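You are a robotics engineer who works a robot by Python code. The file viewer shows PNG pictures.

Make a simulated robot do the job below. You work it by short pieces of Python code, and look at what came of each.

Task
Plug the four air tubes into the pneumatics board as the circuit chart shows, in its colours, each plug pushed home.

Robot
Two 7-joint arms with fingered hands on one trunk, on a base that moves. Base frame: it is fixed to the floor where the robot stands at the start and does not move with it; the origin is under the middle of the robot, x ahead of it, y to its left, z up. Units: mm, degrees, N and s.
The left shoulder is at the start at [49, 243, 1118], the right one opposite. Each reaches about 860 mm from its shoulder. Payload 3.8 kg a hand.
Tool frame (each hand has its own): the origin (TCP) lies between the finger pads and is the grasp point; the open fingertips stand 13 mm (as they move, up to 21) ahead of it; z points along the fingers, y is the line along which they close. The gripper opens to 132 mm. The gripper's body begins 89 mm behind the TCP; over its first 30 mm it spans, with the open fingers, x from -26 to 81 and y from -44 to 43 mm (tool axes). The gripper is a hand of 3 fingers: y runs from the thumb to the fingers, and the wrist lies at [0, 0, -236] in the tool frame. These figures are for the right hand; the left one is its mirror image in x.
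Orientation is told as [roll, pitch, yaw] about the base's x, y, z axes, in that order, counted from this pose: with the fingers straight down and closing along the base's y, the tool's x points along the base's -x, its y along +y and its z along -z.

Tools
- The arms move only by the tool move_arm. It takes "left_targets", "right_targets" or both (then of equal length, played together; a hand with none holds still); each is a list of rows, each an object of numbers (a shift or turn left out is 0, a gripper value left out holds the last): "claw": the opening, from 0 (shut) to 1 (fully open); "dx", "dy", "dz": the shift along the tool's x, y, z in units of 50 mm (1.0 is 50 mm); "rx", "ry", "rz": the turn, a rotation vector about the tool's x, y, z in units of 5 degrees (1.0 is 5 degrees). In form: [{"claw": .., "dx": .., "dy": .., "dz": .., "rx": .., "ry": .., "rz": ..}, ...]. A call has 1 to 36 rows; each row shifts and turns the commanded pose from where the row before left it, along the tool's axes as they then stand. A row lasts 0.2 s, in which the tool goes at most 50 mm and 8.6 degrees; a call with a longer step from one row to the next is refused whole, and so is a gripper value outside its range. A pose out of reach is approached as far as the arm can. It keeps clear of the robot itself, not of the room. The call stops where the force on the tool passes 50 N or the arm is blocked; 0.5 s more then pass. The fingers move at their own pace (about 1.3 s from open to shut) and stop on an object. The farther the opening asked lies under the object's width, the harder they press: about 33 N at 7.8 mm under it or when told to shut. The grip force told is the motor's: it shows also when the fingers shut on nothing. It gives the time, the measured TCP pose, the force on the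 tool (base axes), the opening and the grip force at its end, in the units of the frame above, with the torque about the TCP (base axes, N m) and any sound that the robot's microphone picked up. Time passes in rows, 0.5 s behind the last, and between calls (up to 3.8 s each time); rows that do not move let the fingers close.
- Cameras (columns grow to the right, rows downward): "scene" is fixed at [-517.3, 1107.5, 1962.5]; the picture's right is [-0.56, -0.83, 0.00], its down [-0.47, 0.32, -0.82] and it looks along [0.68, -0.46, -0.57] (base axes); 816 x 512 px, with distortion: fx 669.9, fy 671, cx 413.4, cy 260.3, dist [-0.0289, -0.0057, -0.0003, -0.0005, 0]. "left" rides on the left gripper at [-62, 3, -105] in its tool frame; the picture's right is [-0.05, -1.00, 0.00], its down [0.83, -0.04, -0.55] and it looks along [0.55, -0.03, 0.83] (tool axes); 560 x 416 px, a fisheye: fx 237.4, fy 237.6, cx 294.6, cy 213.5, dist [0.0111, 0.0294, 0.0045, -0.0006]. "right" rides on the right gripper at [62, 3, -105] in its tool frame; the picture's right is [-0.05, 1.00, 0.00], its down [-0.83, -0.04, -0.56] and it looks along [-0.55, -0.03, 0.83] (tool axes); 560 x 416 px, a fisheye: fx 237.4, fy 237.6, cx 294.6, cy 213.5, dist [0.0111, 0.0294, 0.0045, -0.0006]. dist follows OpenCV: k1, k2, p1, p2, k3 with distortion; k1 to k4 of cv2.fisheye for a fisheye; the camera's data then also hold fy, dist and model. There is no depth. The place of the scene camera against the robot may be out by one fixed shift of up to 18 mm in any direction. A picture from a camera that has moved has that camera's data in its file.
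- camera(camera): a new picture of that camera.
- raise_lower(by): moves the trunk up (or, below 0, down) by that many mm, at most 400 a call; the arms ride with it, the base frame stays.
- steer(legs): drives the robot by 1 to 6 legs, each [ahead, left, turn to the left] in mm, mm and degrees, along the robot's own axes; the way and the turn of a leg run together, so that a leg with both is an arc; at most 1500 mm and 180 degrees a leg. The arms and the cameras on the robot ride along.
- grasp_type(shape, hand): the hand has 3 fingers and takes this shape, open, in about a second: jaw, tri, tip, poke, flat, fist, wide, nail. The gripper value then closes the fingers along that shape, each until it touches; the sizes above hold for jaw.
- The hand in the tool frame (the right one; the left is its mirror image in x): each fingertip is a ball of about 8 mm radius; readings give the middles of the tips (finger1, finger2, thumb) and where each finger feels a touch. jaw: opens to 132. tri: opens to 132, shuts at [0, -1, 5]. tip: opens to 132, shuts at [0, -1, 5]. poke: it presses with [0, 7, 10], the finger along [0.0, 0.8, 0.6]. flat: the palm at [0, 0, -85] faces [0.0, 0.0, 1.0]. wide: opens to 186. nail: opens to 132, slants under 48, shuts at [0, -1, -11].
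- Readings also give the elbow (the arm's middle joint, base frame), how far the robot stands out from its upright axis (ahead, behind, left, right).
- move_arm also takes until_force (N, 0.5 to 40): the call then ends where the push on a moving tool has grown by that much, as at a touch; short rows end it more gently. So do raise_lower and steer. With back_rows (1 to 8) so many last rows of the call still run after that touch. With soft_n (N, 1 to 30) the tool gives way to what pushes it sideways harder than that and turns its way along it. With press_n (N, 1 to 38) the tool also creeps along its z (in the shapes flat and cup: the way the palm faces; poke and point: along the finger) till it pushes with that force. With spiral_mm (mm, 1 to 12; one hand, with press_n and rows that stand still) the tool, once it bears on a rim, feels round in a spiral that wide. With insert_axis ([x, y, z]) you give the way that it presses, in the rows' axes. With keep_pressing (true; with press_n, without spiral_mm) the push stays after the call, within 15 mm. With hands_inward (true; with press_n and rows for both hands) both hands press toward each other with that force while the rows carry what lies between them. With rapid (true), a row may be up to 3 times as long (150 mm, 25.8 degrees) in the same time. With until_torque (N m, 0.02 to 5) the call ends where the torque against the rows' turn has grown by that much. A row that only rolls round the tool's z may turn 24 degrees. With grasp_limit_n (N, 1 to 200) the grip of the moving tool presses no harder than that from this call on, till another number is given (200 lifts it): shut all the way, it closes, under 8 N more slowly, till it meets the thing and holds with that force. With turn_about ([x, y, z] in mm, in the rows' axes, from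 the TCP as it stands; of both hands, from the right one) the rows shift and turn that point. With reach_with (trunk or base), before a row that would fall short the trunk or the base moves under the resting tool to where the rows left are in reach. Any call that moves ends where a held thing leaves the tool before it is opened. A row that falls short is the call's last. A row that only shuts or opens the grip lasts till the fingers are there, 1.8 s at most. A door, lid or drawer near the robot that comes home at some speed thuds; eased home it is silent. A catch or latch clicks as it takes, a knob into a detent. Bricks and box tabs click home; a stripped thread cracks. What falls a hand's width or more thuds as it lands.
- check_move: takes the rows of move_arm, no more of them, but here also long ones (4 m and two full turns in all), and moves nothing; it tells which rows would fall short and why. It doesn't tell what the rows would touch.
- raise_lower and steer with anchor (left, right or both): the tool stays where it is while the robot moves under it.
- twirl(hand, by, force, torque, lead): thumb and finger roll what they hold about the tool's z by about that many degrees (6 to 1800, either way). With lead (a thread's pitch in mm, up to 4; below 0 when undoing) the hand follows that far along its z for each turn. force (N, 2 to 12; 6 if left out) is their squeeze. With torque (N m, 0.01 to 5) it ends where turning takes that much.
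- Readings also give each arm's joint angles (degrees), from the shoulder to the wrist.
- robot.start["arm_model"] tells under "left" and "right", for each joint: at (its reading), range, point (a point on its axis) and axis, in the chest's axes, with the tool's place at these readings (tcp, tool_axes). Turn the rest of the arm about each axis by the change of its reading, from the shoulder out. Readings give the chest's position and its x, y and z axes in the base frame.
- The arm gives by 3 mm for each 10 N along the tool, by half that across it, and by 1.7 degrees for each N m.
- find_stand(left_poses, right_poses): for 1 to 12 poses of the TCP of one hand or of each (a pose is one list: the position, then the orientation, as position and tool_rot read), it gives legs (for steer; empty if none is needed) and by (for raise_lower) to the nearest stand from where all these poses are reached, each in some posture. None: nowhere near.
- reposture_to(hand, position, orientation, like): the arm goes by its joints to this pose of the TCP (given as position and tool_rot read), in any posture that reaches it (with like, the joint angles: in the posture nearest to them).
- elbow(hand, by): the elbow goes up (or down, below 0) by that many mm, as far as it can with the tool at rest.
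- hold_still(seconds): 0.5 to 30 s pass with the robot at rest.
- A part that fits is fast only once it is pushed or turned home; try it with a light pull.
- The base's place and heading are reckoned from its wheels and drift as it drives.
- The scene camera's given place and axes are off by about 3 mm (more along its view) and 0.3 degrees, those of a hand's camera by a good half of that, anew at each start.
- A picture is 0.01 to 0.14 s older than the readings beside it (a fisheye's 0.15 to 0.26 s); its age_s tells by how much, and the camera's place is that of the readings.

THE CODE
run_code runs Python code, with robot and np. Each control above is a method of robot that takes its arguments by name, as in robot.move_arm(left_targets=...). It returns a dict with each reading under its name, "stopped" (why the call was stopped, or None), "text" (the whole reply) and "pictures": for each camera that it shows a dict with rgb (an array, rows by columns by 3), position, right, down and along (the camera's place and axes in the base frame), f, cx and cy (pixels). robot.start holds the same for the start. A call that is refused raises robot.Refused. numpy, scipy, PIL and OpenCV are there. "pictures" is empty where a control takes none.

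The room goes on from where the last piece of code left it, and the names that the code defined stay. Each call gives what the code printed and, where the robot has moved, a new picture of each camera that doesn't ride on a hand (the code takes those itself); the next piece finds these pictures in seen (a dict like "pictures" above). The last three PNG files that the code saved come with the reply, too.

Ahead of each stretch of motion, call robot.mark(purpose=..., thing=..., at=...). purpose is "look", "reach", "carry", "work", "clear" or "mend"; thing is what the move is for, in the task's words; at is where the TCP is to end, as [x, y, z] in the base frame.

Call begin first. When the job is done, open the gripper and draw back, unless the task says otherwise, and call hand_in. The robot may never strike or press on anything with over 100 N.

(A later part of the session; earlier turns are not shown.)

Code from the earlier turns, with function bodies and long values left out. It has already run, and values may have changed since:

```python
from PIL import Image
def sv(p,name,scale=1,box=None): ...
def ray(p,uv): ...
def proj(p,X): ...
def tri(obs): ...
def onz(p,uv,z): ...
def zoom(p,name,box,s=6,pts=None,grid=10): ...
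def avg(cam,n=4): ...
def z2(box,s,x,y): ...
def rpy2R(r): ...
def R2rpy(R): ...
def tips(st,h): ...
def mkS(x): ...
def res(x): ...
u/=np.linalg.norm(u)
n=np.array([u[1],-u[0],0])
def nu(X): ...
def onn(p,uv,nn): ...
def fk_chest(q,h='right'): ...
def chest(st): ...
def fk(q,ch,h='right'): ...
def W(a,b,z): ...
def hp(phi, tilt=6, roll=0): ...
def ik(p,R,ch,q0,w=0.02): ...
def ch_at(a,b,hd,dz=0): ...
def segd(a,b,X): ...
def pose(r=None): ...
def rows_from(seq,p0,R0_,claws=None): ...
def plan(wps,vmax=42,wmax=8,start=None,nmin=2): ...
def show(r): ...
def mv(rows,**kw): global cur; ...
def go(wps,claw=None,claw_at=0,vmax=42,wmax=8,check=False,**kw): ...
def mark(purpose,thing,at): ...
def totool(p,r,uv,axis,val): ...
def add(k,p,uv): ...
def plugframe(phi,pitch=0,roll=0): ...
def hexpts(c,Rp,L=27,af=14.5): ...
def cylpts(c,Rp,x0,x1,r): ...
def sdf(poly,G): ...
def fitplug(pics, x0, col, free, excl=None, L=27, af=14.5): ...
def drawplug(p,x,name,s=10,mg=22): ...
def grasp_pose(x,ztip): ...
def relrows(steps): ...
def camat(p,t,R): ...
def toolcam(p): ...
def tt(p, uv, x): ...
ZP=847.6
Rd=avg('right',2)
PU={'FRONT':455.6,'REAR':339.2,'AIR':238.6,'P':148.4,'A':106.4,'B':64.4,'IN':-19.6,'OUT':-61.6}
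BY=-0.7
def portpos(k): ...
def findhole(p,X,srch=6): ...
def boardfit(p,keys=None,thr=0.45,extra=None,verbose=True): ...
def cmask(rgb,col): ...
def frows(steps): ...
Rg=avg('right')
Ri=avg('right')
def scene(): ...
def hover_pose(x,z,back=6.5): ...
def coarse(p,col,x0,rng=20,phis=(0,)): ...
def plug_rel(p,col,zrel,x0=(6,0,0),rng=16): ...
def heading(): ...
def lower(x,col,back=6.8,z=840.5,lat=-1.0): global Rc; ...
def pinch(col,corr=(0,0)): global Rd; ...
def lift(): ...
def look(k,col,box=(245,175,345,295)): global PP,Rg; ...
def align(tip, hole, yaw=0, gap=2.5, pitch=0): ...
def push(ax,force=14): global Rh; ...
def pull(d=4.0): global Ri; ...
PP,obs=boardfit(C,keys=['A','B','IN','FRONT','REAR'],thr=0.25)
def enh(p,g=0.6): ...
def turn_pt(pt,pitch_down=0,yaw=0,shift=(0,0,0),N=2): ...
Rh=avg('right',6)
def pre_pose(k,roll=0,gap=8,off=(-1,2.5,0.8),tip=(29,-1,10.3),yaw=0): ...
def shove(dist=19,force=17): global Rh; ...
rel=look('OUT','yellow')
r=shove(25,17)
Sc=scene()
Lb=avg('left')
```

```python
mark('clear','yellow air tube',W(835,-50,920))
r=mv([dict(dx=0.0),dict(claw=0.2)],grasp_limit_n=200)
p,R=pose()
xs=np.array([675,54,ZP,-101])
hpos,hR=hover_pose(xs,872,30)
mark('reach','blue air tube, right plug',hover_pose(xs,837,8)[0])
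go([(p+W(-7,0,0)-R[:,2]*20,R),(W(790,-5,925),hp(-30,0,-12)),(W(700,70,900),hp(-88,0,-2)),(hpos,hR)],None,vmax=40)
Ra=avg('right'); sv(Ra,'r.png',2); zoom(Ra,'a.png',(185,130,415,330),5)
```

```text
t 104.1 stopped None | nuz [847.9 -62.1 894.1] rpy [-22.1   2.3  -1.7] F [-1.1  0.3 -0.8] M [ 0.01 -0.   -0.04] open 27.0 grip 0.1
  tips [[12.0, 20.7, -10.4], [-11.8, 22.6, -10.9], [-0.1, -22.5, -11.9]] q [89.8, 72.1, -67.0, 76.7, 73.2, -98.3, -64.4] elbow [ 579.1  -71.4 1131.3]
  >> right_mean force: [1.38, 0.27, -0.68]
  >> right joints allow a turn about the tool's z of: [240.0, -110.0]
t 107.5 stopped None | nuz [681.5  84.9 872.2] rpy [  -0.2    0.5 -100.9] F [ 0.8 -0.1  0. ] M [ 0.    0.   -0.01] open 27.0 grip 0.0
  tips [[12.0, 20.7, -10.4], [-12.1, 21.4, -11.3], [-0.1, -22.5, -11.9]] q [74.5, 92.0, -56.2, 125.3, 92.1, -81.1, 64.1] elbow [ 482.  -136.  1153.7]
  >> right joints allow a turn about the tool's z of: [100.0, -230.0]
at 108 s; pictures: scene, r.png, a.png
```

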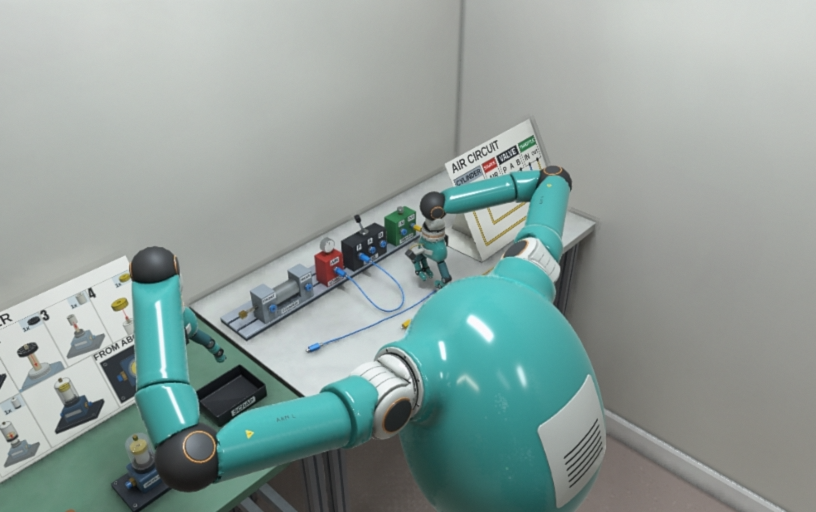

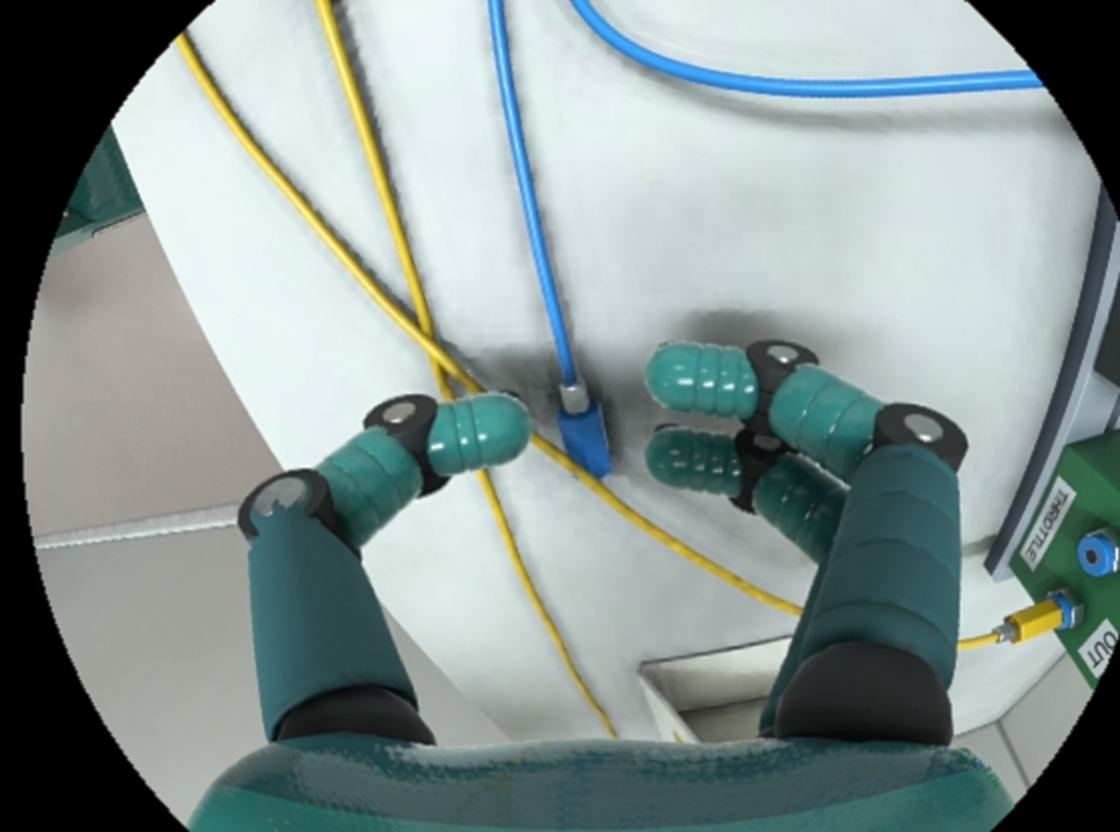

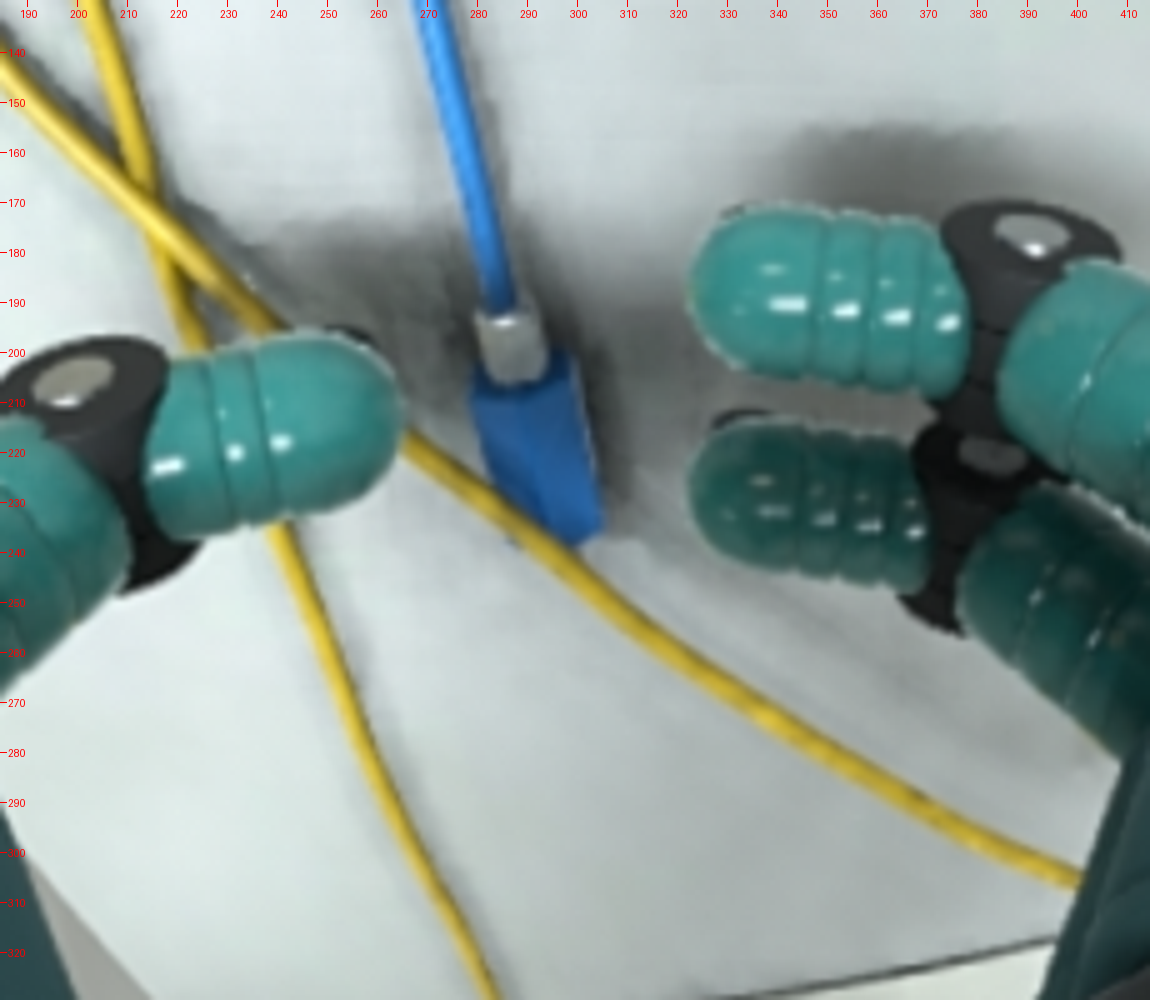

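```python
from scipy.ndimage import binary_dilation
def ex_other(col):
    def f(p,G):
        m=binary_dilation(cmask(p['rgb'],'yellow' if col=='blue' else 'blue')>0.3,iterations=2)
        return ~m[G[:,1].astype(int),G[:,0].astype(int)]
    return f
T=toolcam(Ra); zr=ZP-pose()[0][2]
x,e=fitplug([T],(26,-2,zr,6),'blue',[0,1,3],excl=ex_other('blue'),L=24.3,af=14.5); print(x.round(1),e); drawplug(T,x,'a.png',8)
for uv,h in [((190,143),-4),((214,170),-2),((238,194),2),((266,218),6),((290,236),9),((320,262),12)]: print(nu(onz(T,uv,zr+h)))
for uv in [(270,130),(276,160),(284,192)]: print('blue',nu(onz(T,uv,zr-2)))
```

```text
[ 29.5  -2.2 -24.6   5.9   0.    0.   24.3  14.5] 0.14083860758219904
[-27.7 -61.5 -28.6]
[ -9.1 -48.6 -26.6]
[  6.8 -34.8 -22.6]
[ 23.1 -18.5 -18.6]
[ 36.1  -3.9 -15.6]
[ 58.5  15.8 -12.6]
blue [-30.8 -11.2 -26.6]
blue [-12.4  -9.3 -26.6]
blue [  9.3  -6.2 -26.6]
at 108 s; pictures: a.png
```

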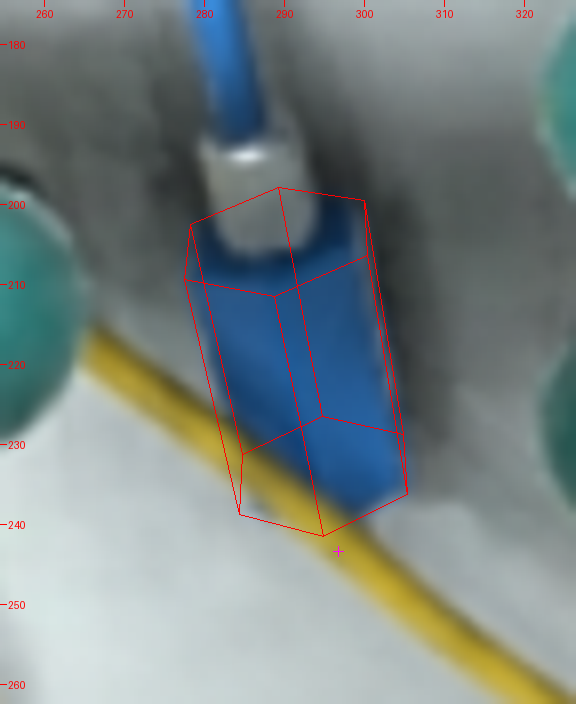

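```python
p,R=pose(); hd=heading()+7.3
c=p+R@np.array([-29.5,-2.9,0]); xw=np.array([c@n,c@u,ZP,hd]); print(xw)
a1=hover_pose(xw,850,46); a2=hover_pose(xw,839.5,40); a3=hover_pose(xw,839,7.5)
go([a1,a2,a3],None,vmax=9,until_force=6)
Rc=avg('right'); zoom(Rc,'a.png',(185,130,415,330),5)
T=toolcam(Rc); zr=ZP-pose()[0][2]
x,e=fitplug([T],coarse(T,'blue',(8,-1,zr,0),8,(-8,0,8)),'blue',[0,1,3],excl=ex_other('blue'),L=24.3,af=14.5); print(x.round(1),e)
```

```text
[673.06493619  56.43029834 847.6        -93.56797903]
t 110.9 stopped None | nuz [674.   62.9 841.2] rpy [ -0.2  -0.3 -93.7] F [0.  0.2 0. ] M [-0.02 -0.03 -0.04] open 27.0 grip 0.0
  tips [[12.0, 20.7, -10.4], [-12.1, 21.4, -11.3], [-0.1, -22.5, -11.9]] q [69.4, 93.7, -57.6, 124.7, 88.5, -76.4, 54.3] elbow [ 469.2 -140.8 1149. ]
  >> right joints allow a turn about the tool's z of: [110.0, -220.0]
[10.9  0.   6.4  0.7  0.   0.  24.3 14.5] 0.07366571548149774
at 111 s; pictures: scene, a.png
```

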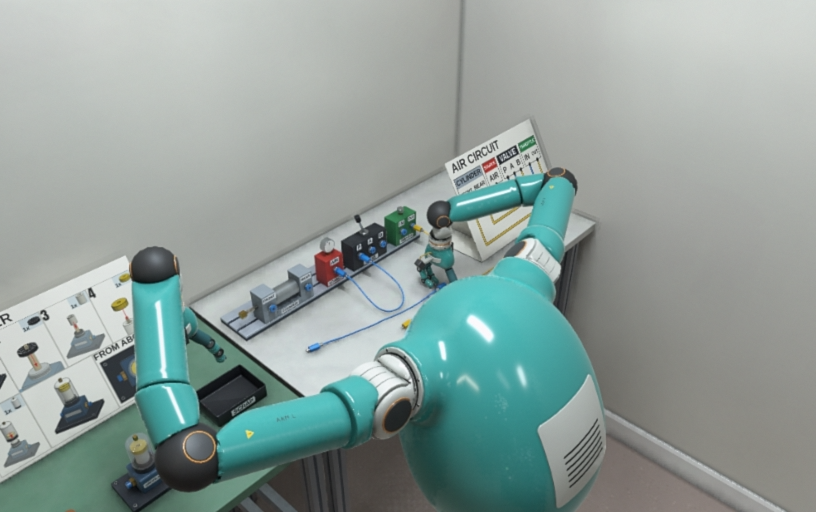

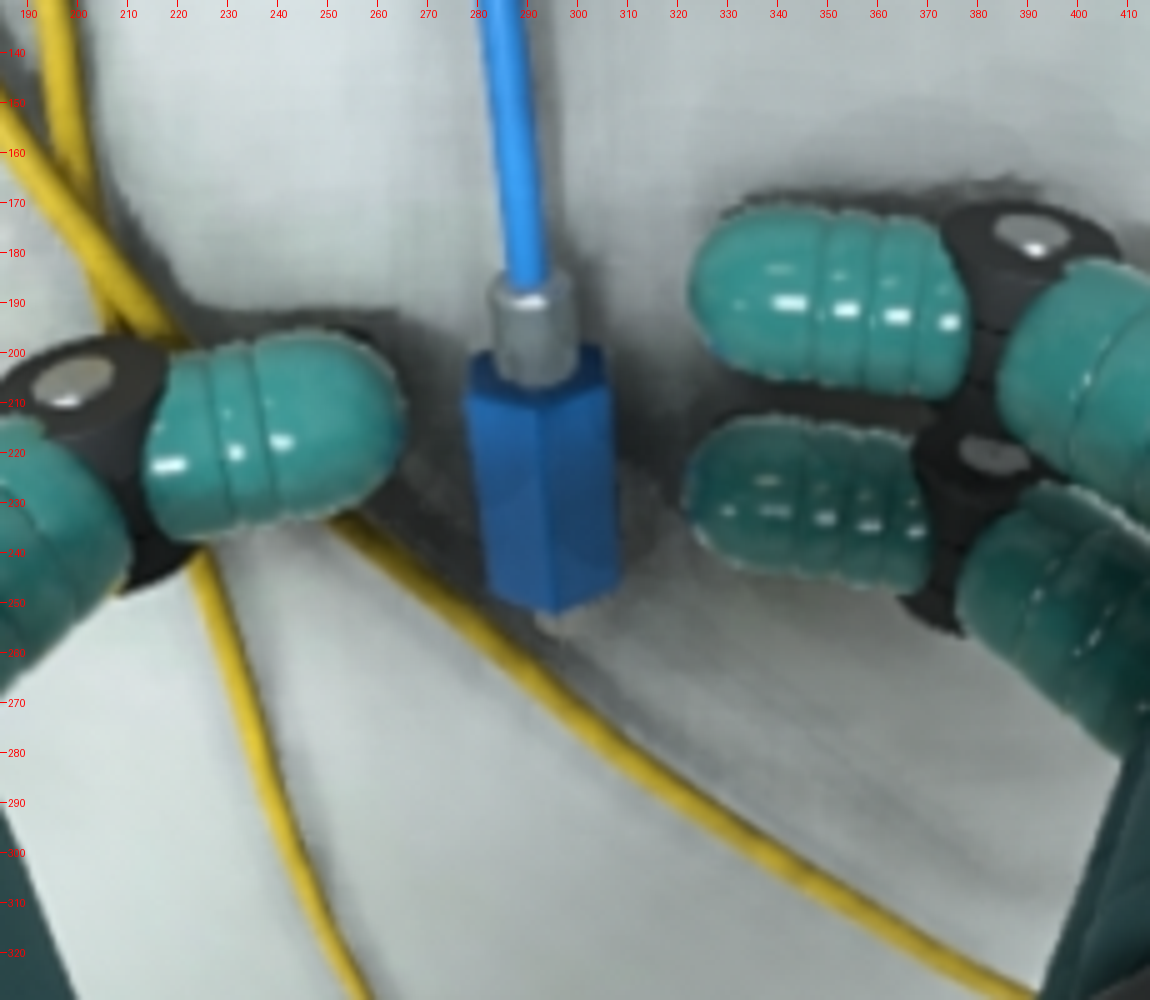

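```python
r=pinch('blue',(2.5,0.7)); x=plug_rel(Rd,'blue',10,(8,-1,0),6)
```

```text
t 113.5 stopped None | nuz [675.3  61.2 836.9] rpy [ -0.2  -0.4 -93.7] F [-1.1 -0.7  1.9] M [-0.04 -0.   -0.02] open 9.5 grip 5.2
  tips [[12.3, 8.9, -10.6], [-12.3, 12.1, -11.0], [-0.2, -15.8, -12.5]] q [68.8, 93.6, -57.8, 124.3, 88.1, -75.9, 53.9] elbow [ 468.7 -141.9 1148.4]
  >> right_mean force: [-0.31, 0.03, 2.21]
  >> right_touch: [[10.4, 3.9, -10.6], [-11.1, 6.2, -8.6], [-0.5, -9.7, -10.3]]
  >> right joints allow a turn about the tool's z of: [110.0, -220.0]
plug rel [ 7.  -1.6 10.  -1.9] 0.157
at 113 s; pictures: scene, a.png
```

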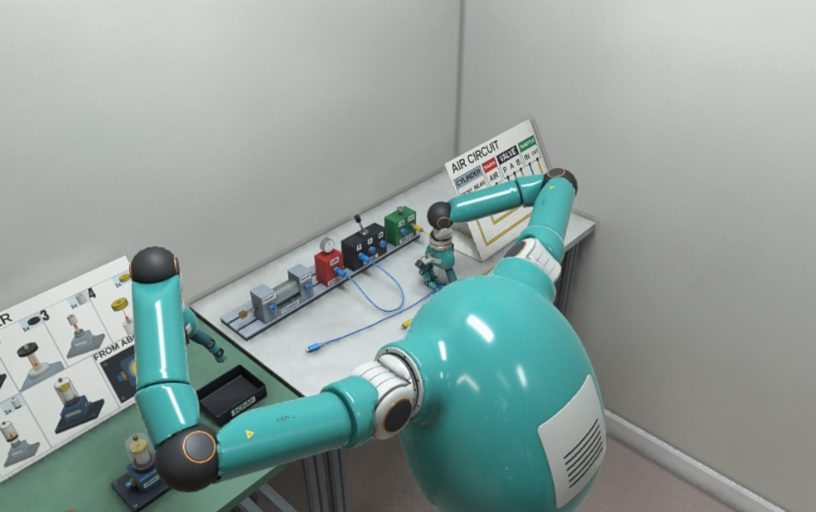

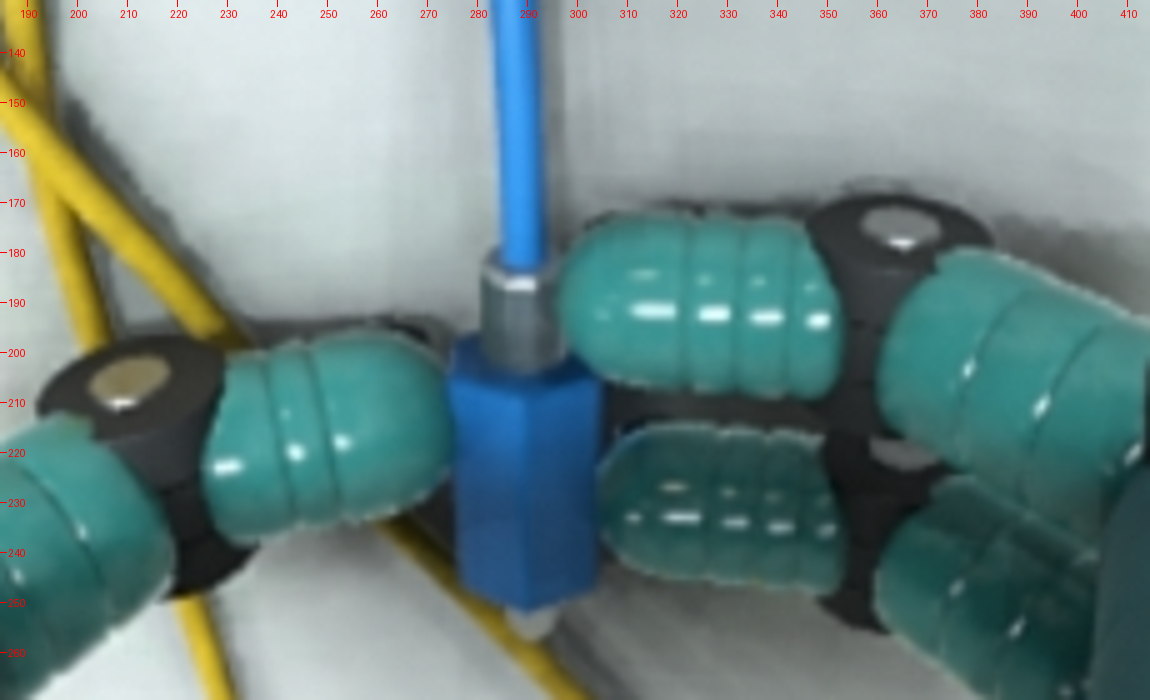

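```python
pp,pR=pre_pose('IN',-25,10,off=(-2.5,2.7,1.0),tip=(29,-1.7,10.3)); print(nu(pp))
mark('carry','blue air tube, right plug',pp)
lift()
go([(W(700,45,890),hp(-72,0,-5)),(W(775,-5,908),hp(-25,0,-19)),(W(815,-17,897),hp(-4,0,-25)),(pp,pR)],None,vmax=28,grasp_limit_n=20)
rel=look('IN','blue')
def strip(*ps):
    im=Image.new('RGB',(550*len(ps),1040))
    for i,p_ in enumerate(ps): im.paste(zoom(enh(p_,0.75),None,(265,168,320,272),10,grid=5),(550*i,0))
    im.save('c.png')
strip(Rd,Rg)
```

```text
[833.4 -19.2 891.9]
t 114.5 stopped None | nuz [676.   61.4 855.9] rpy [ -0.2  -0.3 -93.6] F [0.7 0.6 0.5] M [ 0.01 -0.01 -0.01] open 9.3 grip 4.8
  tips [[12.3, 8.9, -10.6], [-12.3, 12.1, -11.0], [-0.5, -16.5, -11.5]] q [70.3, 94.8, -56.3, 124.9, 90.5, -77.8, 53.6] elbow [ 469.4 -142.1 1158.9]
  >> right_touch: [[9.1, 3.6, -11.0], [-10.8, 6.1, -10.4], [-0.1, -9.9, -10.0]]
  >> right joints allow a turn about the tool's z of: [110.0, -220.0]
t 117.8 stopped None | nuz [831.7 -21.1 891.7] rpy [-25.2  -0.1  -0.8] F [1.  0.3 0.1] M [ 0.01 -0.03 -0.01] open 5.6 grip 19.8
  tips [[12.3, 7.6, -11.1], [-11.7, 10.6, -10.3], [0.3, -14.6, -12.5]] q [88.7, 72.3, -65.6, 88.8, 70.4, -101.6, -53.9] elbow [ 578.3  -73.3 1124.5]
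  >> right_touch: [[11.7, 3.3, -10.3], [-10.6, 5.9, -8.6], [-0.1, -8.0, -9.5]]
  >> right joints allow a turn about the tool's z of: [230.0, -120.0]
holes {'A': [509.8, 321.2], 'IN': [296.0, 270.2], 'OUT': [241.5, 255.6]} 
 shift [-0.97  1.31 -0.23  0.04  0.02  0.72] res px [-0.5 -0.1  1.6  1.8 -1.4 -2. ]
IN rel [42.8  0.5 10.1]
at 118 s; pictures: scene, a.png, r.png, c.png
```

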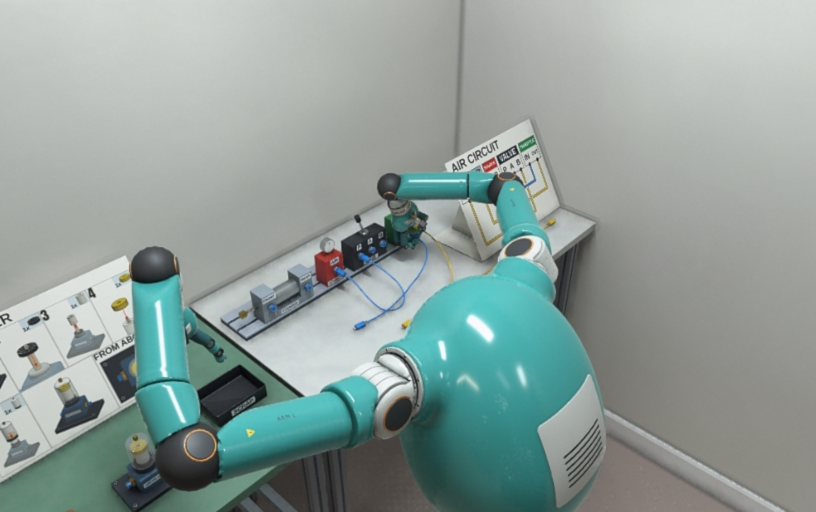

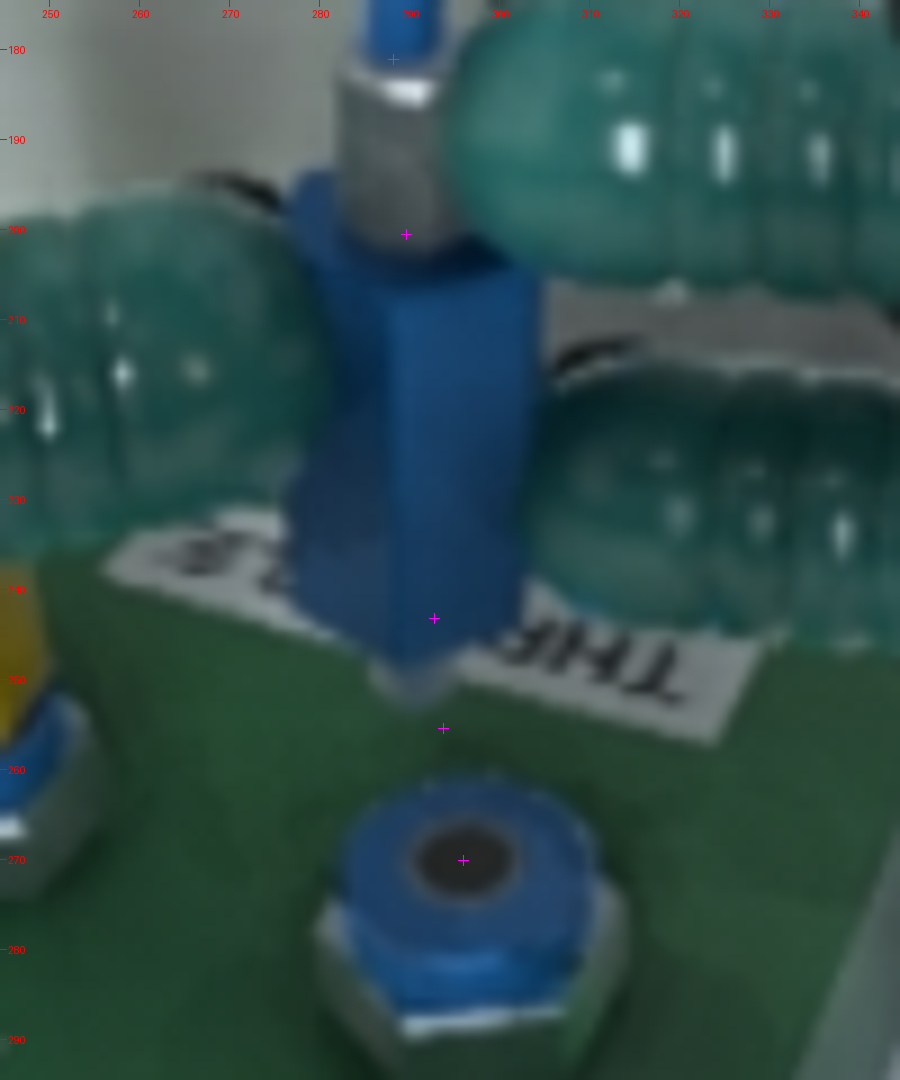

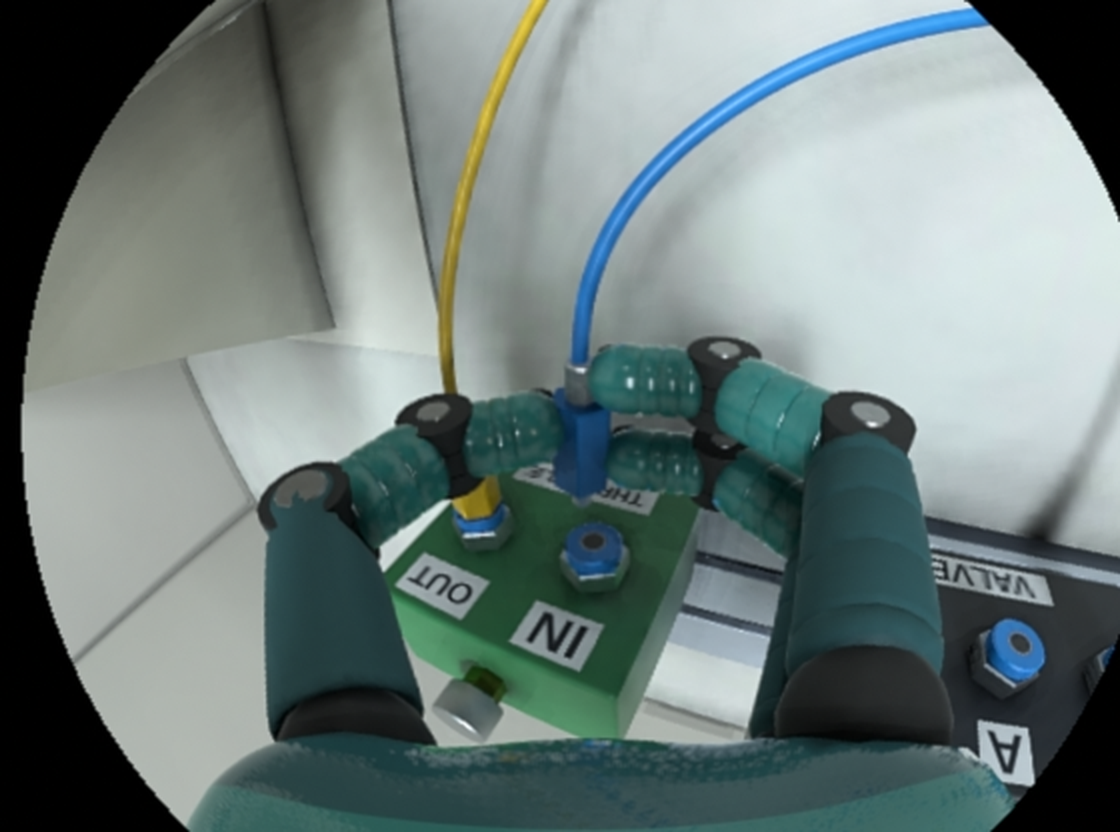

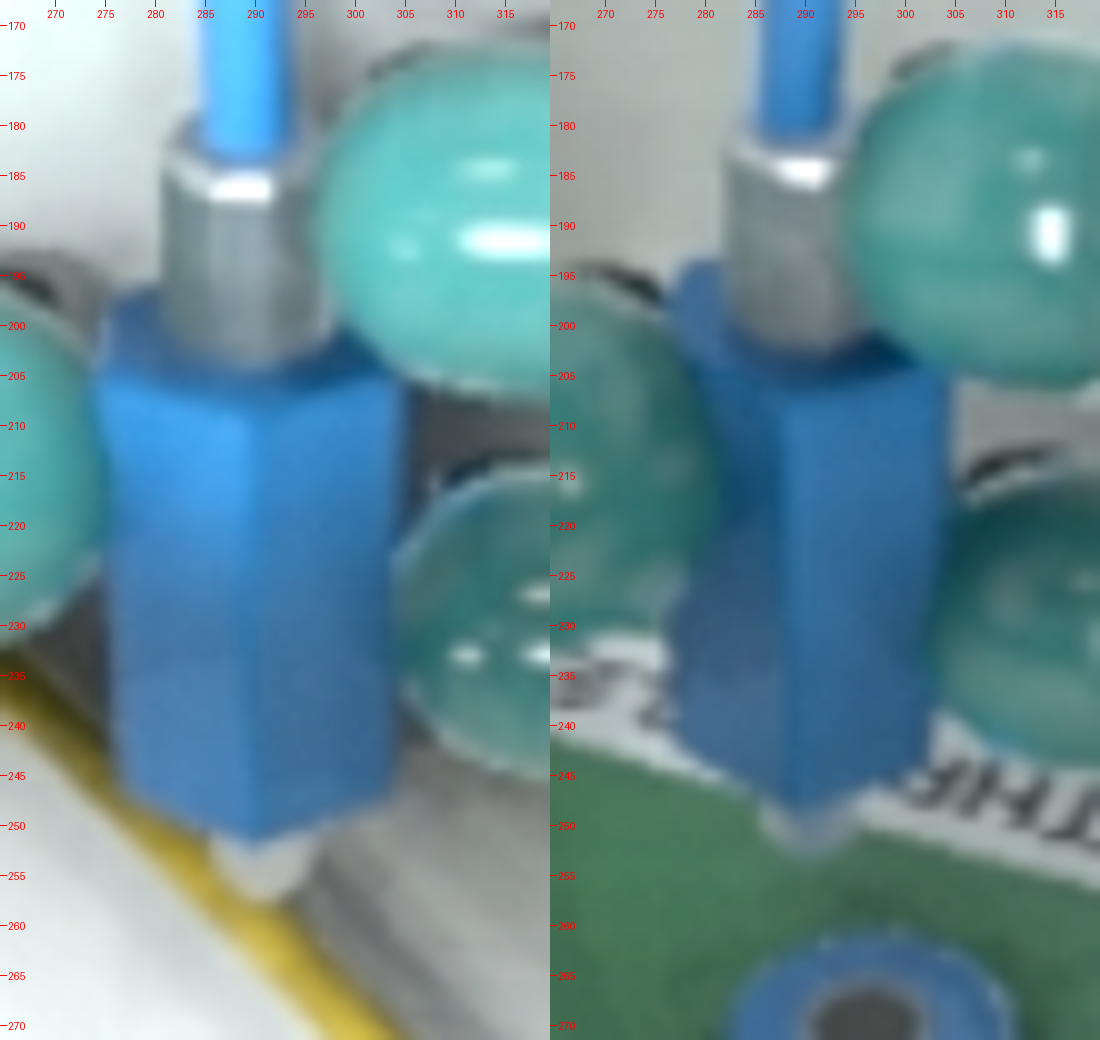

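```python
DONE={'P','AIR','OUT'}
def look(k,col,box=(245,175,345,295),pic=None):
    global Rg,PP
    Rg=pic or avg('right',6); t,R=pose(); C=camat(Rg,t,R)
    PP,obs=boardfit(C,keys=[q for q in PU if q not in DONE],thr=0.3); rel=R.T@(PP[k]-t)*[-1,1,-1]; print(k,'rel',rel.round(1))
    T=toolcam(Rg); ax=[proj(T,W(s,-1,10.3)) for s in(-16,-6,20,29)]
    zoom(enh(Rg,0.75),'a.png',box,9,ax+([obs[k]] if k in obs else [])); return rel
rel=look('IN','blue',pic=Rg)
mark('work','blue air tube, plug into IN',W(853,-19,895))
ax=align((28.3,-2.6,7.4),rel,2.5,gap=3,pitch=-2.5)
rel=look('IN','blue')
```

```text
holes {'A': [509.8, 321.2], 'IN': [296.0, 270.2]} 
 shift [-2.84  2.18  0.67 -0.02  0.01  0.06] res px [-0.1  0.   0.  -0. ]
IN rel [40.4 -0.3 10.8]
t 118.5 stopped None | nuz [840.8 -18.1 893.2] rpy [-25.1  -1.3   2.3] F [-0.6 -0.7 -0.2] M [-0.01 -0.01 -0.01] open 5.6 grip 19.3
  tips [[12.3, 7.6, -11.1], [-11.7, 10.6, -10.3], [0.3, -14.6, -12.5]] q [88.7, 72.2, -65.6, 89.0, 69.0, -99.7, -56.3] elbow [ 578.3  -73.3 1124.5]
  >> right_touch: [[11.3, 2.9, -9.7], [-10.8, 5.8, -8.4], [0.0, -8.3, -10.1]]
  >> right joints allow a turn about the tool's z of: [230.0, -110.0]
holes {'A': [506.7, 316.0], 'IN': [291.9, 257.5]} 
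 shift [-2.51  4.3   1.68 -0.07 -0.01  0.14] res px [-0.1  0.1  0.  -0.1]
IN rel [32.  -2.2  8.7]
at 119 s; pictures: scene, a.png
```

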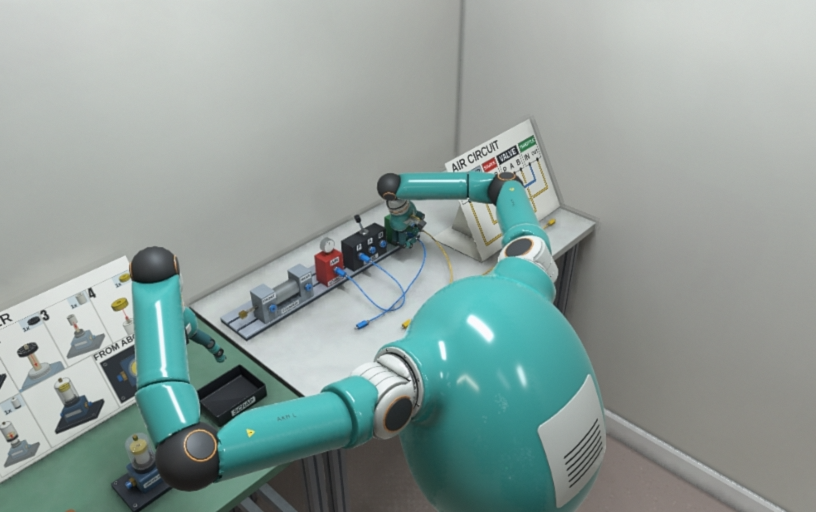

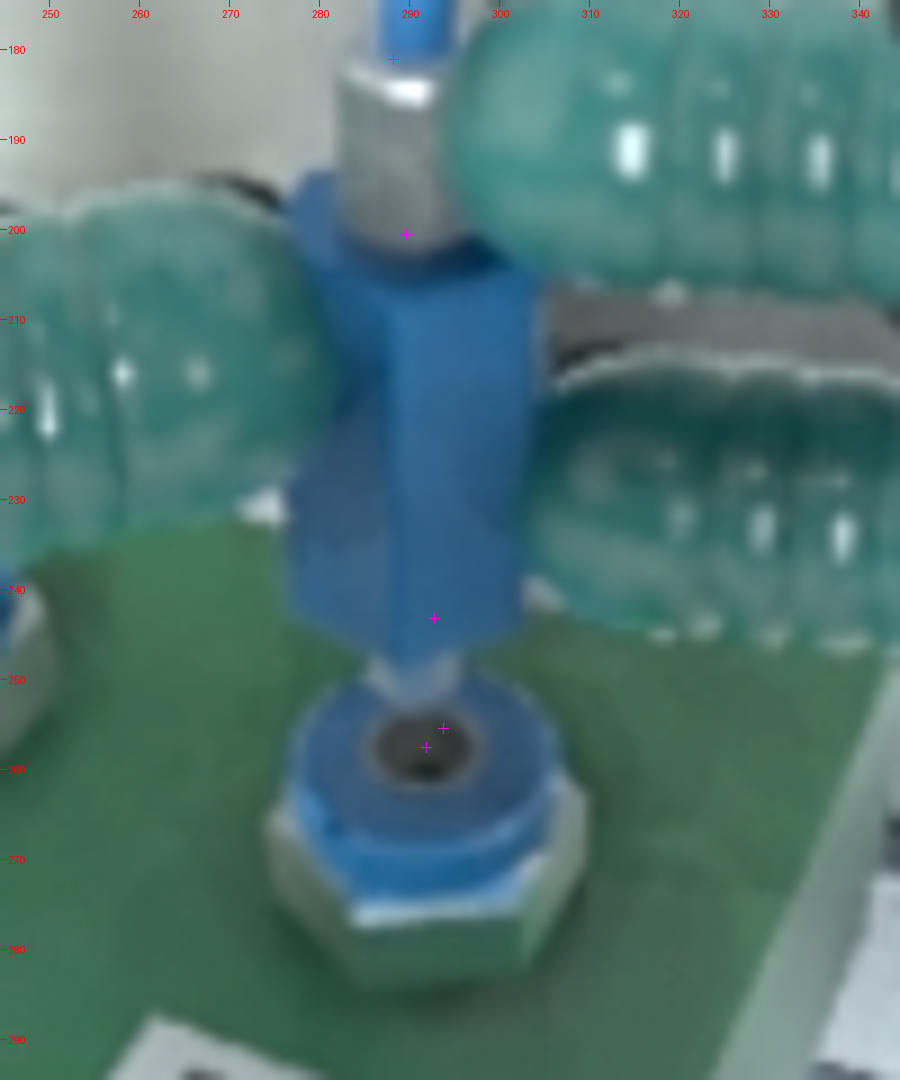

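```python
def shove(dist=24,force=17,corr=(0,0)):
    f=plugframe(BY)[:,0]; _,R=pose(); d=R.T@f/50
    rows=[dict(dx=float(d[0]*s),dy=float(d[1]*s),dz=float(d[2]*s)) for s in [1.2]*int(dist/1.2)]
    rows[0]['dy']+=corr[0]/50; rows[0]['dz']-=corr[1]/50
    r=mv(rows,until_force=force)
    global Rh
    Rh=avg('right',6); zoom(enh(Rh),'b.png',(265,168,320,282),9,grid=5); return r
r=shove(24,17,(0.5,1.0))
if 'snap' in r['text']: pull(4.0)
```

```text
t 122.6 stopped stopped in row 18 (right hand): the force on the tool changed by as much as was asked; the commanded pose now lies on the row's line, as far along as the tool got | nuz [853.3 -19.2 895.1] rpy [-25.4  -1.4   2.1] F [-5.2  0.   3.2] M [ 0.   -0.08 -0.05] open 4.3 grip 20.3
  tips [[12.3, 7.6, -11.1], [-12.3, 8.8, -10.7], [0.3, -14.6, -12.5]] q [89.7, 70.0, -65.7, 84.9, 68.1, -99.9, -58.0] elbow [ 586.2  -65.1 1122.2]
  >> right_touch: [[12.2, 2.4, -5.2], [-10.3, 4.7, -6.4], [-1.8, -7.7, -6.9]]
  >> right joints allow a turn about the tool's z of: [240.0, -110.0]
  >> heard: snap
  >> stopped in row 18 (right hand): the force on the tool changed by as much as was asked; the commanded pose now lies on the row's line, as far along as the tool got
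t 123.9 stopped None | nuz [853.2 -19.  895.1] rpy [-25.1  -1.8   2.4] F [ 4.  -1.2  2.2] M [ 0.02 -0.02 -0.1 ] open 4.2 grip 20.2
  tips [[12.3, 7.6, -11.1], [-12.3, 8.8, -10.7], [0.3, -14.6, -12.5]] q [89.4, 70.7, -65.3, 85.9, 68.2, -99.4, -57.8] elbow [ 582.1  -68.8 1125.1]
  >> right_mean force: [4.05, -0.85, 2.85]
  >> right_touch: [[13.1, 2.6, -5.7], [-8.5, 5.0, -5.7], [-1.4, -7.6, -7.0]]
  >> right joints allow a turn about the tool's z of: [240.0, -110.0]
at 124 s; pictures: scene, b.png, c.png
```

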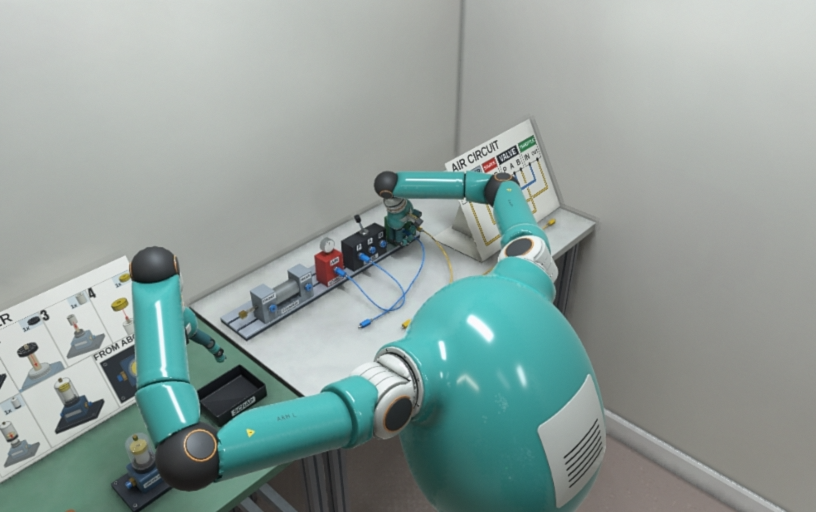

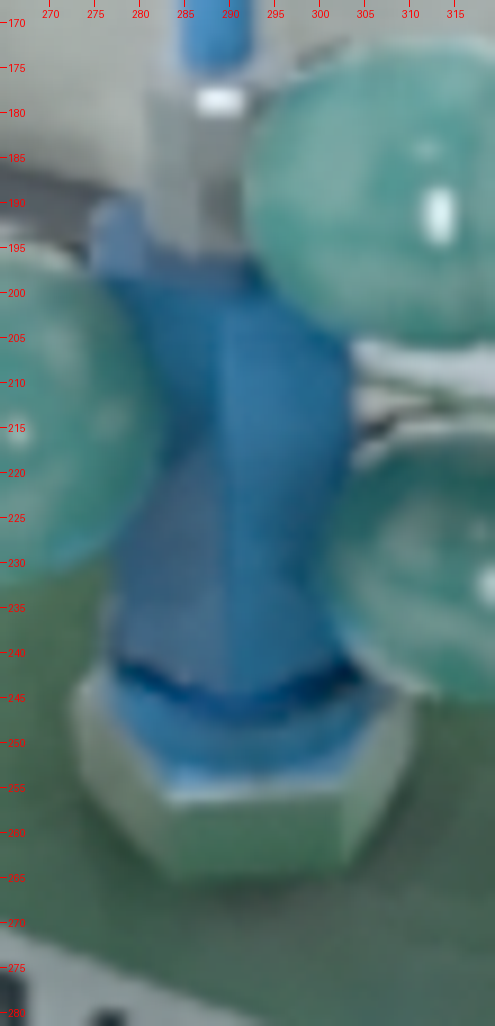

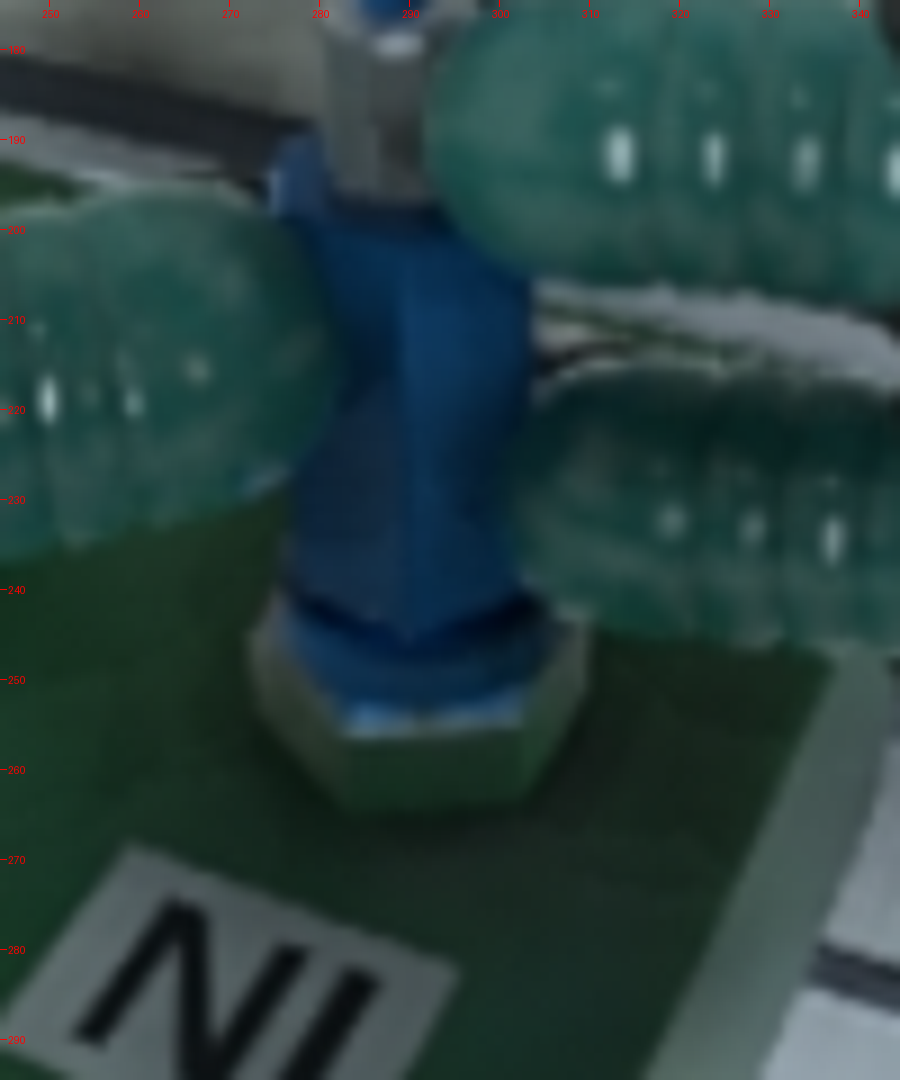

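```python
Sc=scene(); zoom(Sc,'a.png',(330,225,470,345),9)
xs,e=fitplug([Sc],tuple(nu(onz(Sc,(365,324),ZP)))+(90,),'blue',[0,1,3]); print(xs.round(1),e)
```

```text
[716.8 295.4 847.6  82.8   0.    0.   27.   14.5] 0.12080303009851269
at 124 s; pictures: a.png
```

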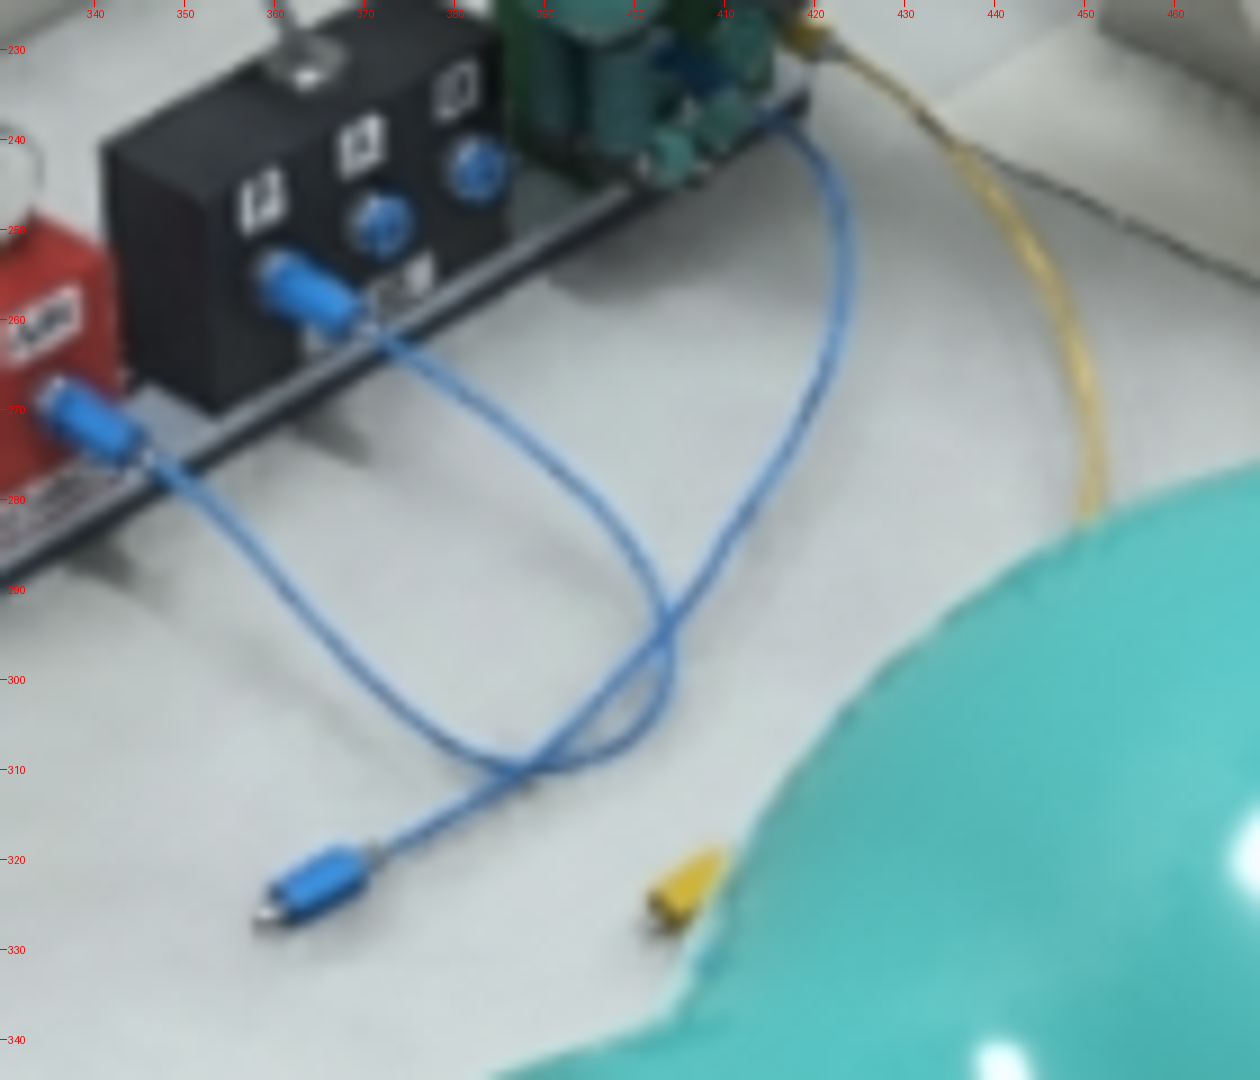

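```python
DONE.add('IN')
mark('clear','blue air tube',W(838,-8,922))
r=mv([dict(claw=0.2)],grasp_limit_n=200)
p,R=pose()
xs=np.array([720,297,ZP,84])
hpos,hR=hover_pose(xs,866,7.5)
mark('reach','blue air tube, left plug',hpos-W(0,0,29))
go([(p+W(-7,0,0)-R[:,2]*22,R),(W(790,60,935),hp(20,0,-13)),(W(735,240,905),hp(72,0,-1)),(hpos,hR)],None,vmax=42)
Ra=avg('right'); sv(Ra,'r.png',2)
x=plug_rel(Ra,'blue',ZP-pose()[0][2]); drawplug(toolcam(Ra),x,'a.png',8)
```

```text
t 125.7 stopped None | nuz [853.1 -19.1 895.1] rpy [-25.1  -1.8   2.4] F [-0.1  0.4 -0.2] M [0. 0. 0.] open 25.7 grip 0.1
  tips [[11.8, 21.7, -10.6], [-12.4, 20.6, -11.3], [-0.3, -22.5, -11.9]] q [89.4, 70.7, -65.3, 85.9, 68.2, -99.4, -57.8] elbow [ 582.1  -68.8 1125.1]
  >> right_mean force: [0.09, -0.08, 0.32]
  >> right joints allow a turn about the tool's z of: [240.0, -110.0]
t 128.8 stopped None | nuz [716.3 289.5 866. ] rpy [ 0.7  0.  84.2] F [-0.1  0.6 -0.4] M [ 0.03 -0.02  0.  ] open 25.8 grip 0.1
  tips [[11.8, 21.7, -10.6], [-12.4, 20.6, -11.3], [-0.3, -22.5, -11.9]] q [89.1, 53.1, -61.8, 114.3, 84.0, -94.8, -94.9] elbow [ 635.2    0.  1081.6]
  >> right joints allow a turn about the tool's z of: [270.0, -70.0]
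plug rel [  9.5  -1.7 -18.4  -0.4] 0.105
at 129 s; pictures: scene, r.png, a.png
```

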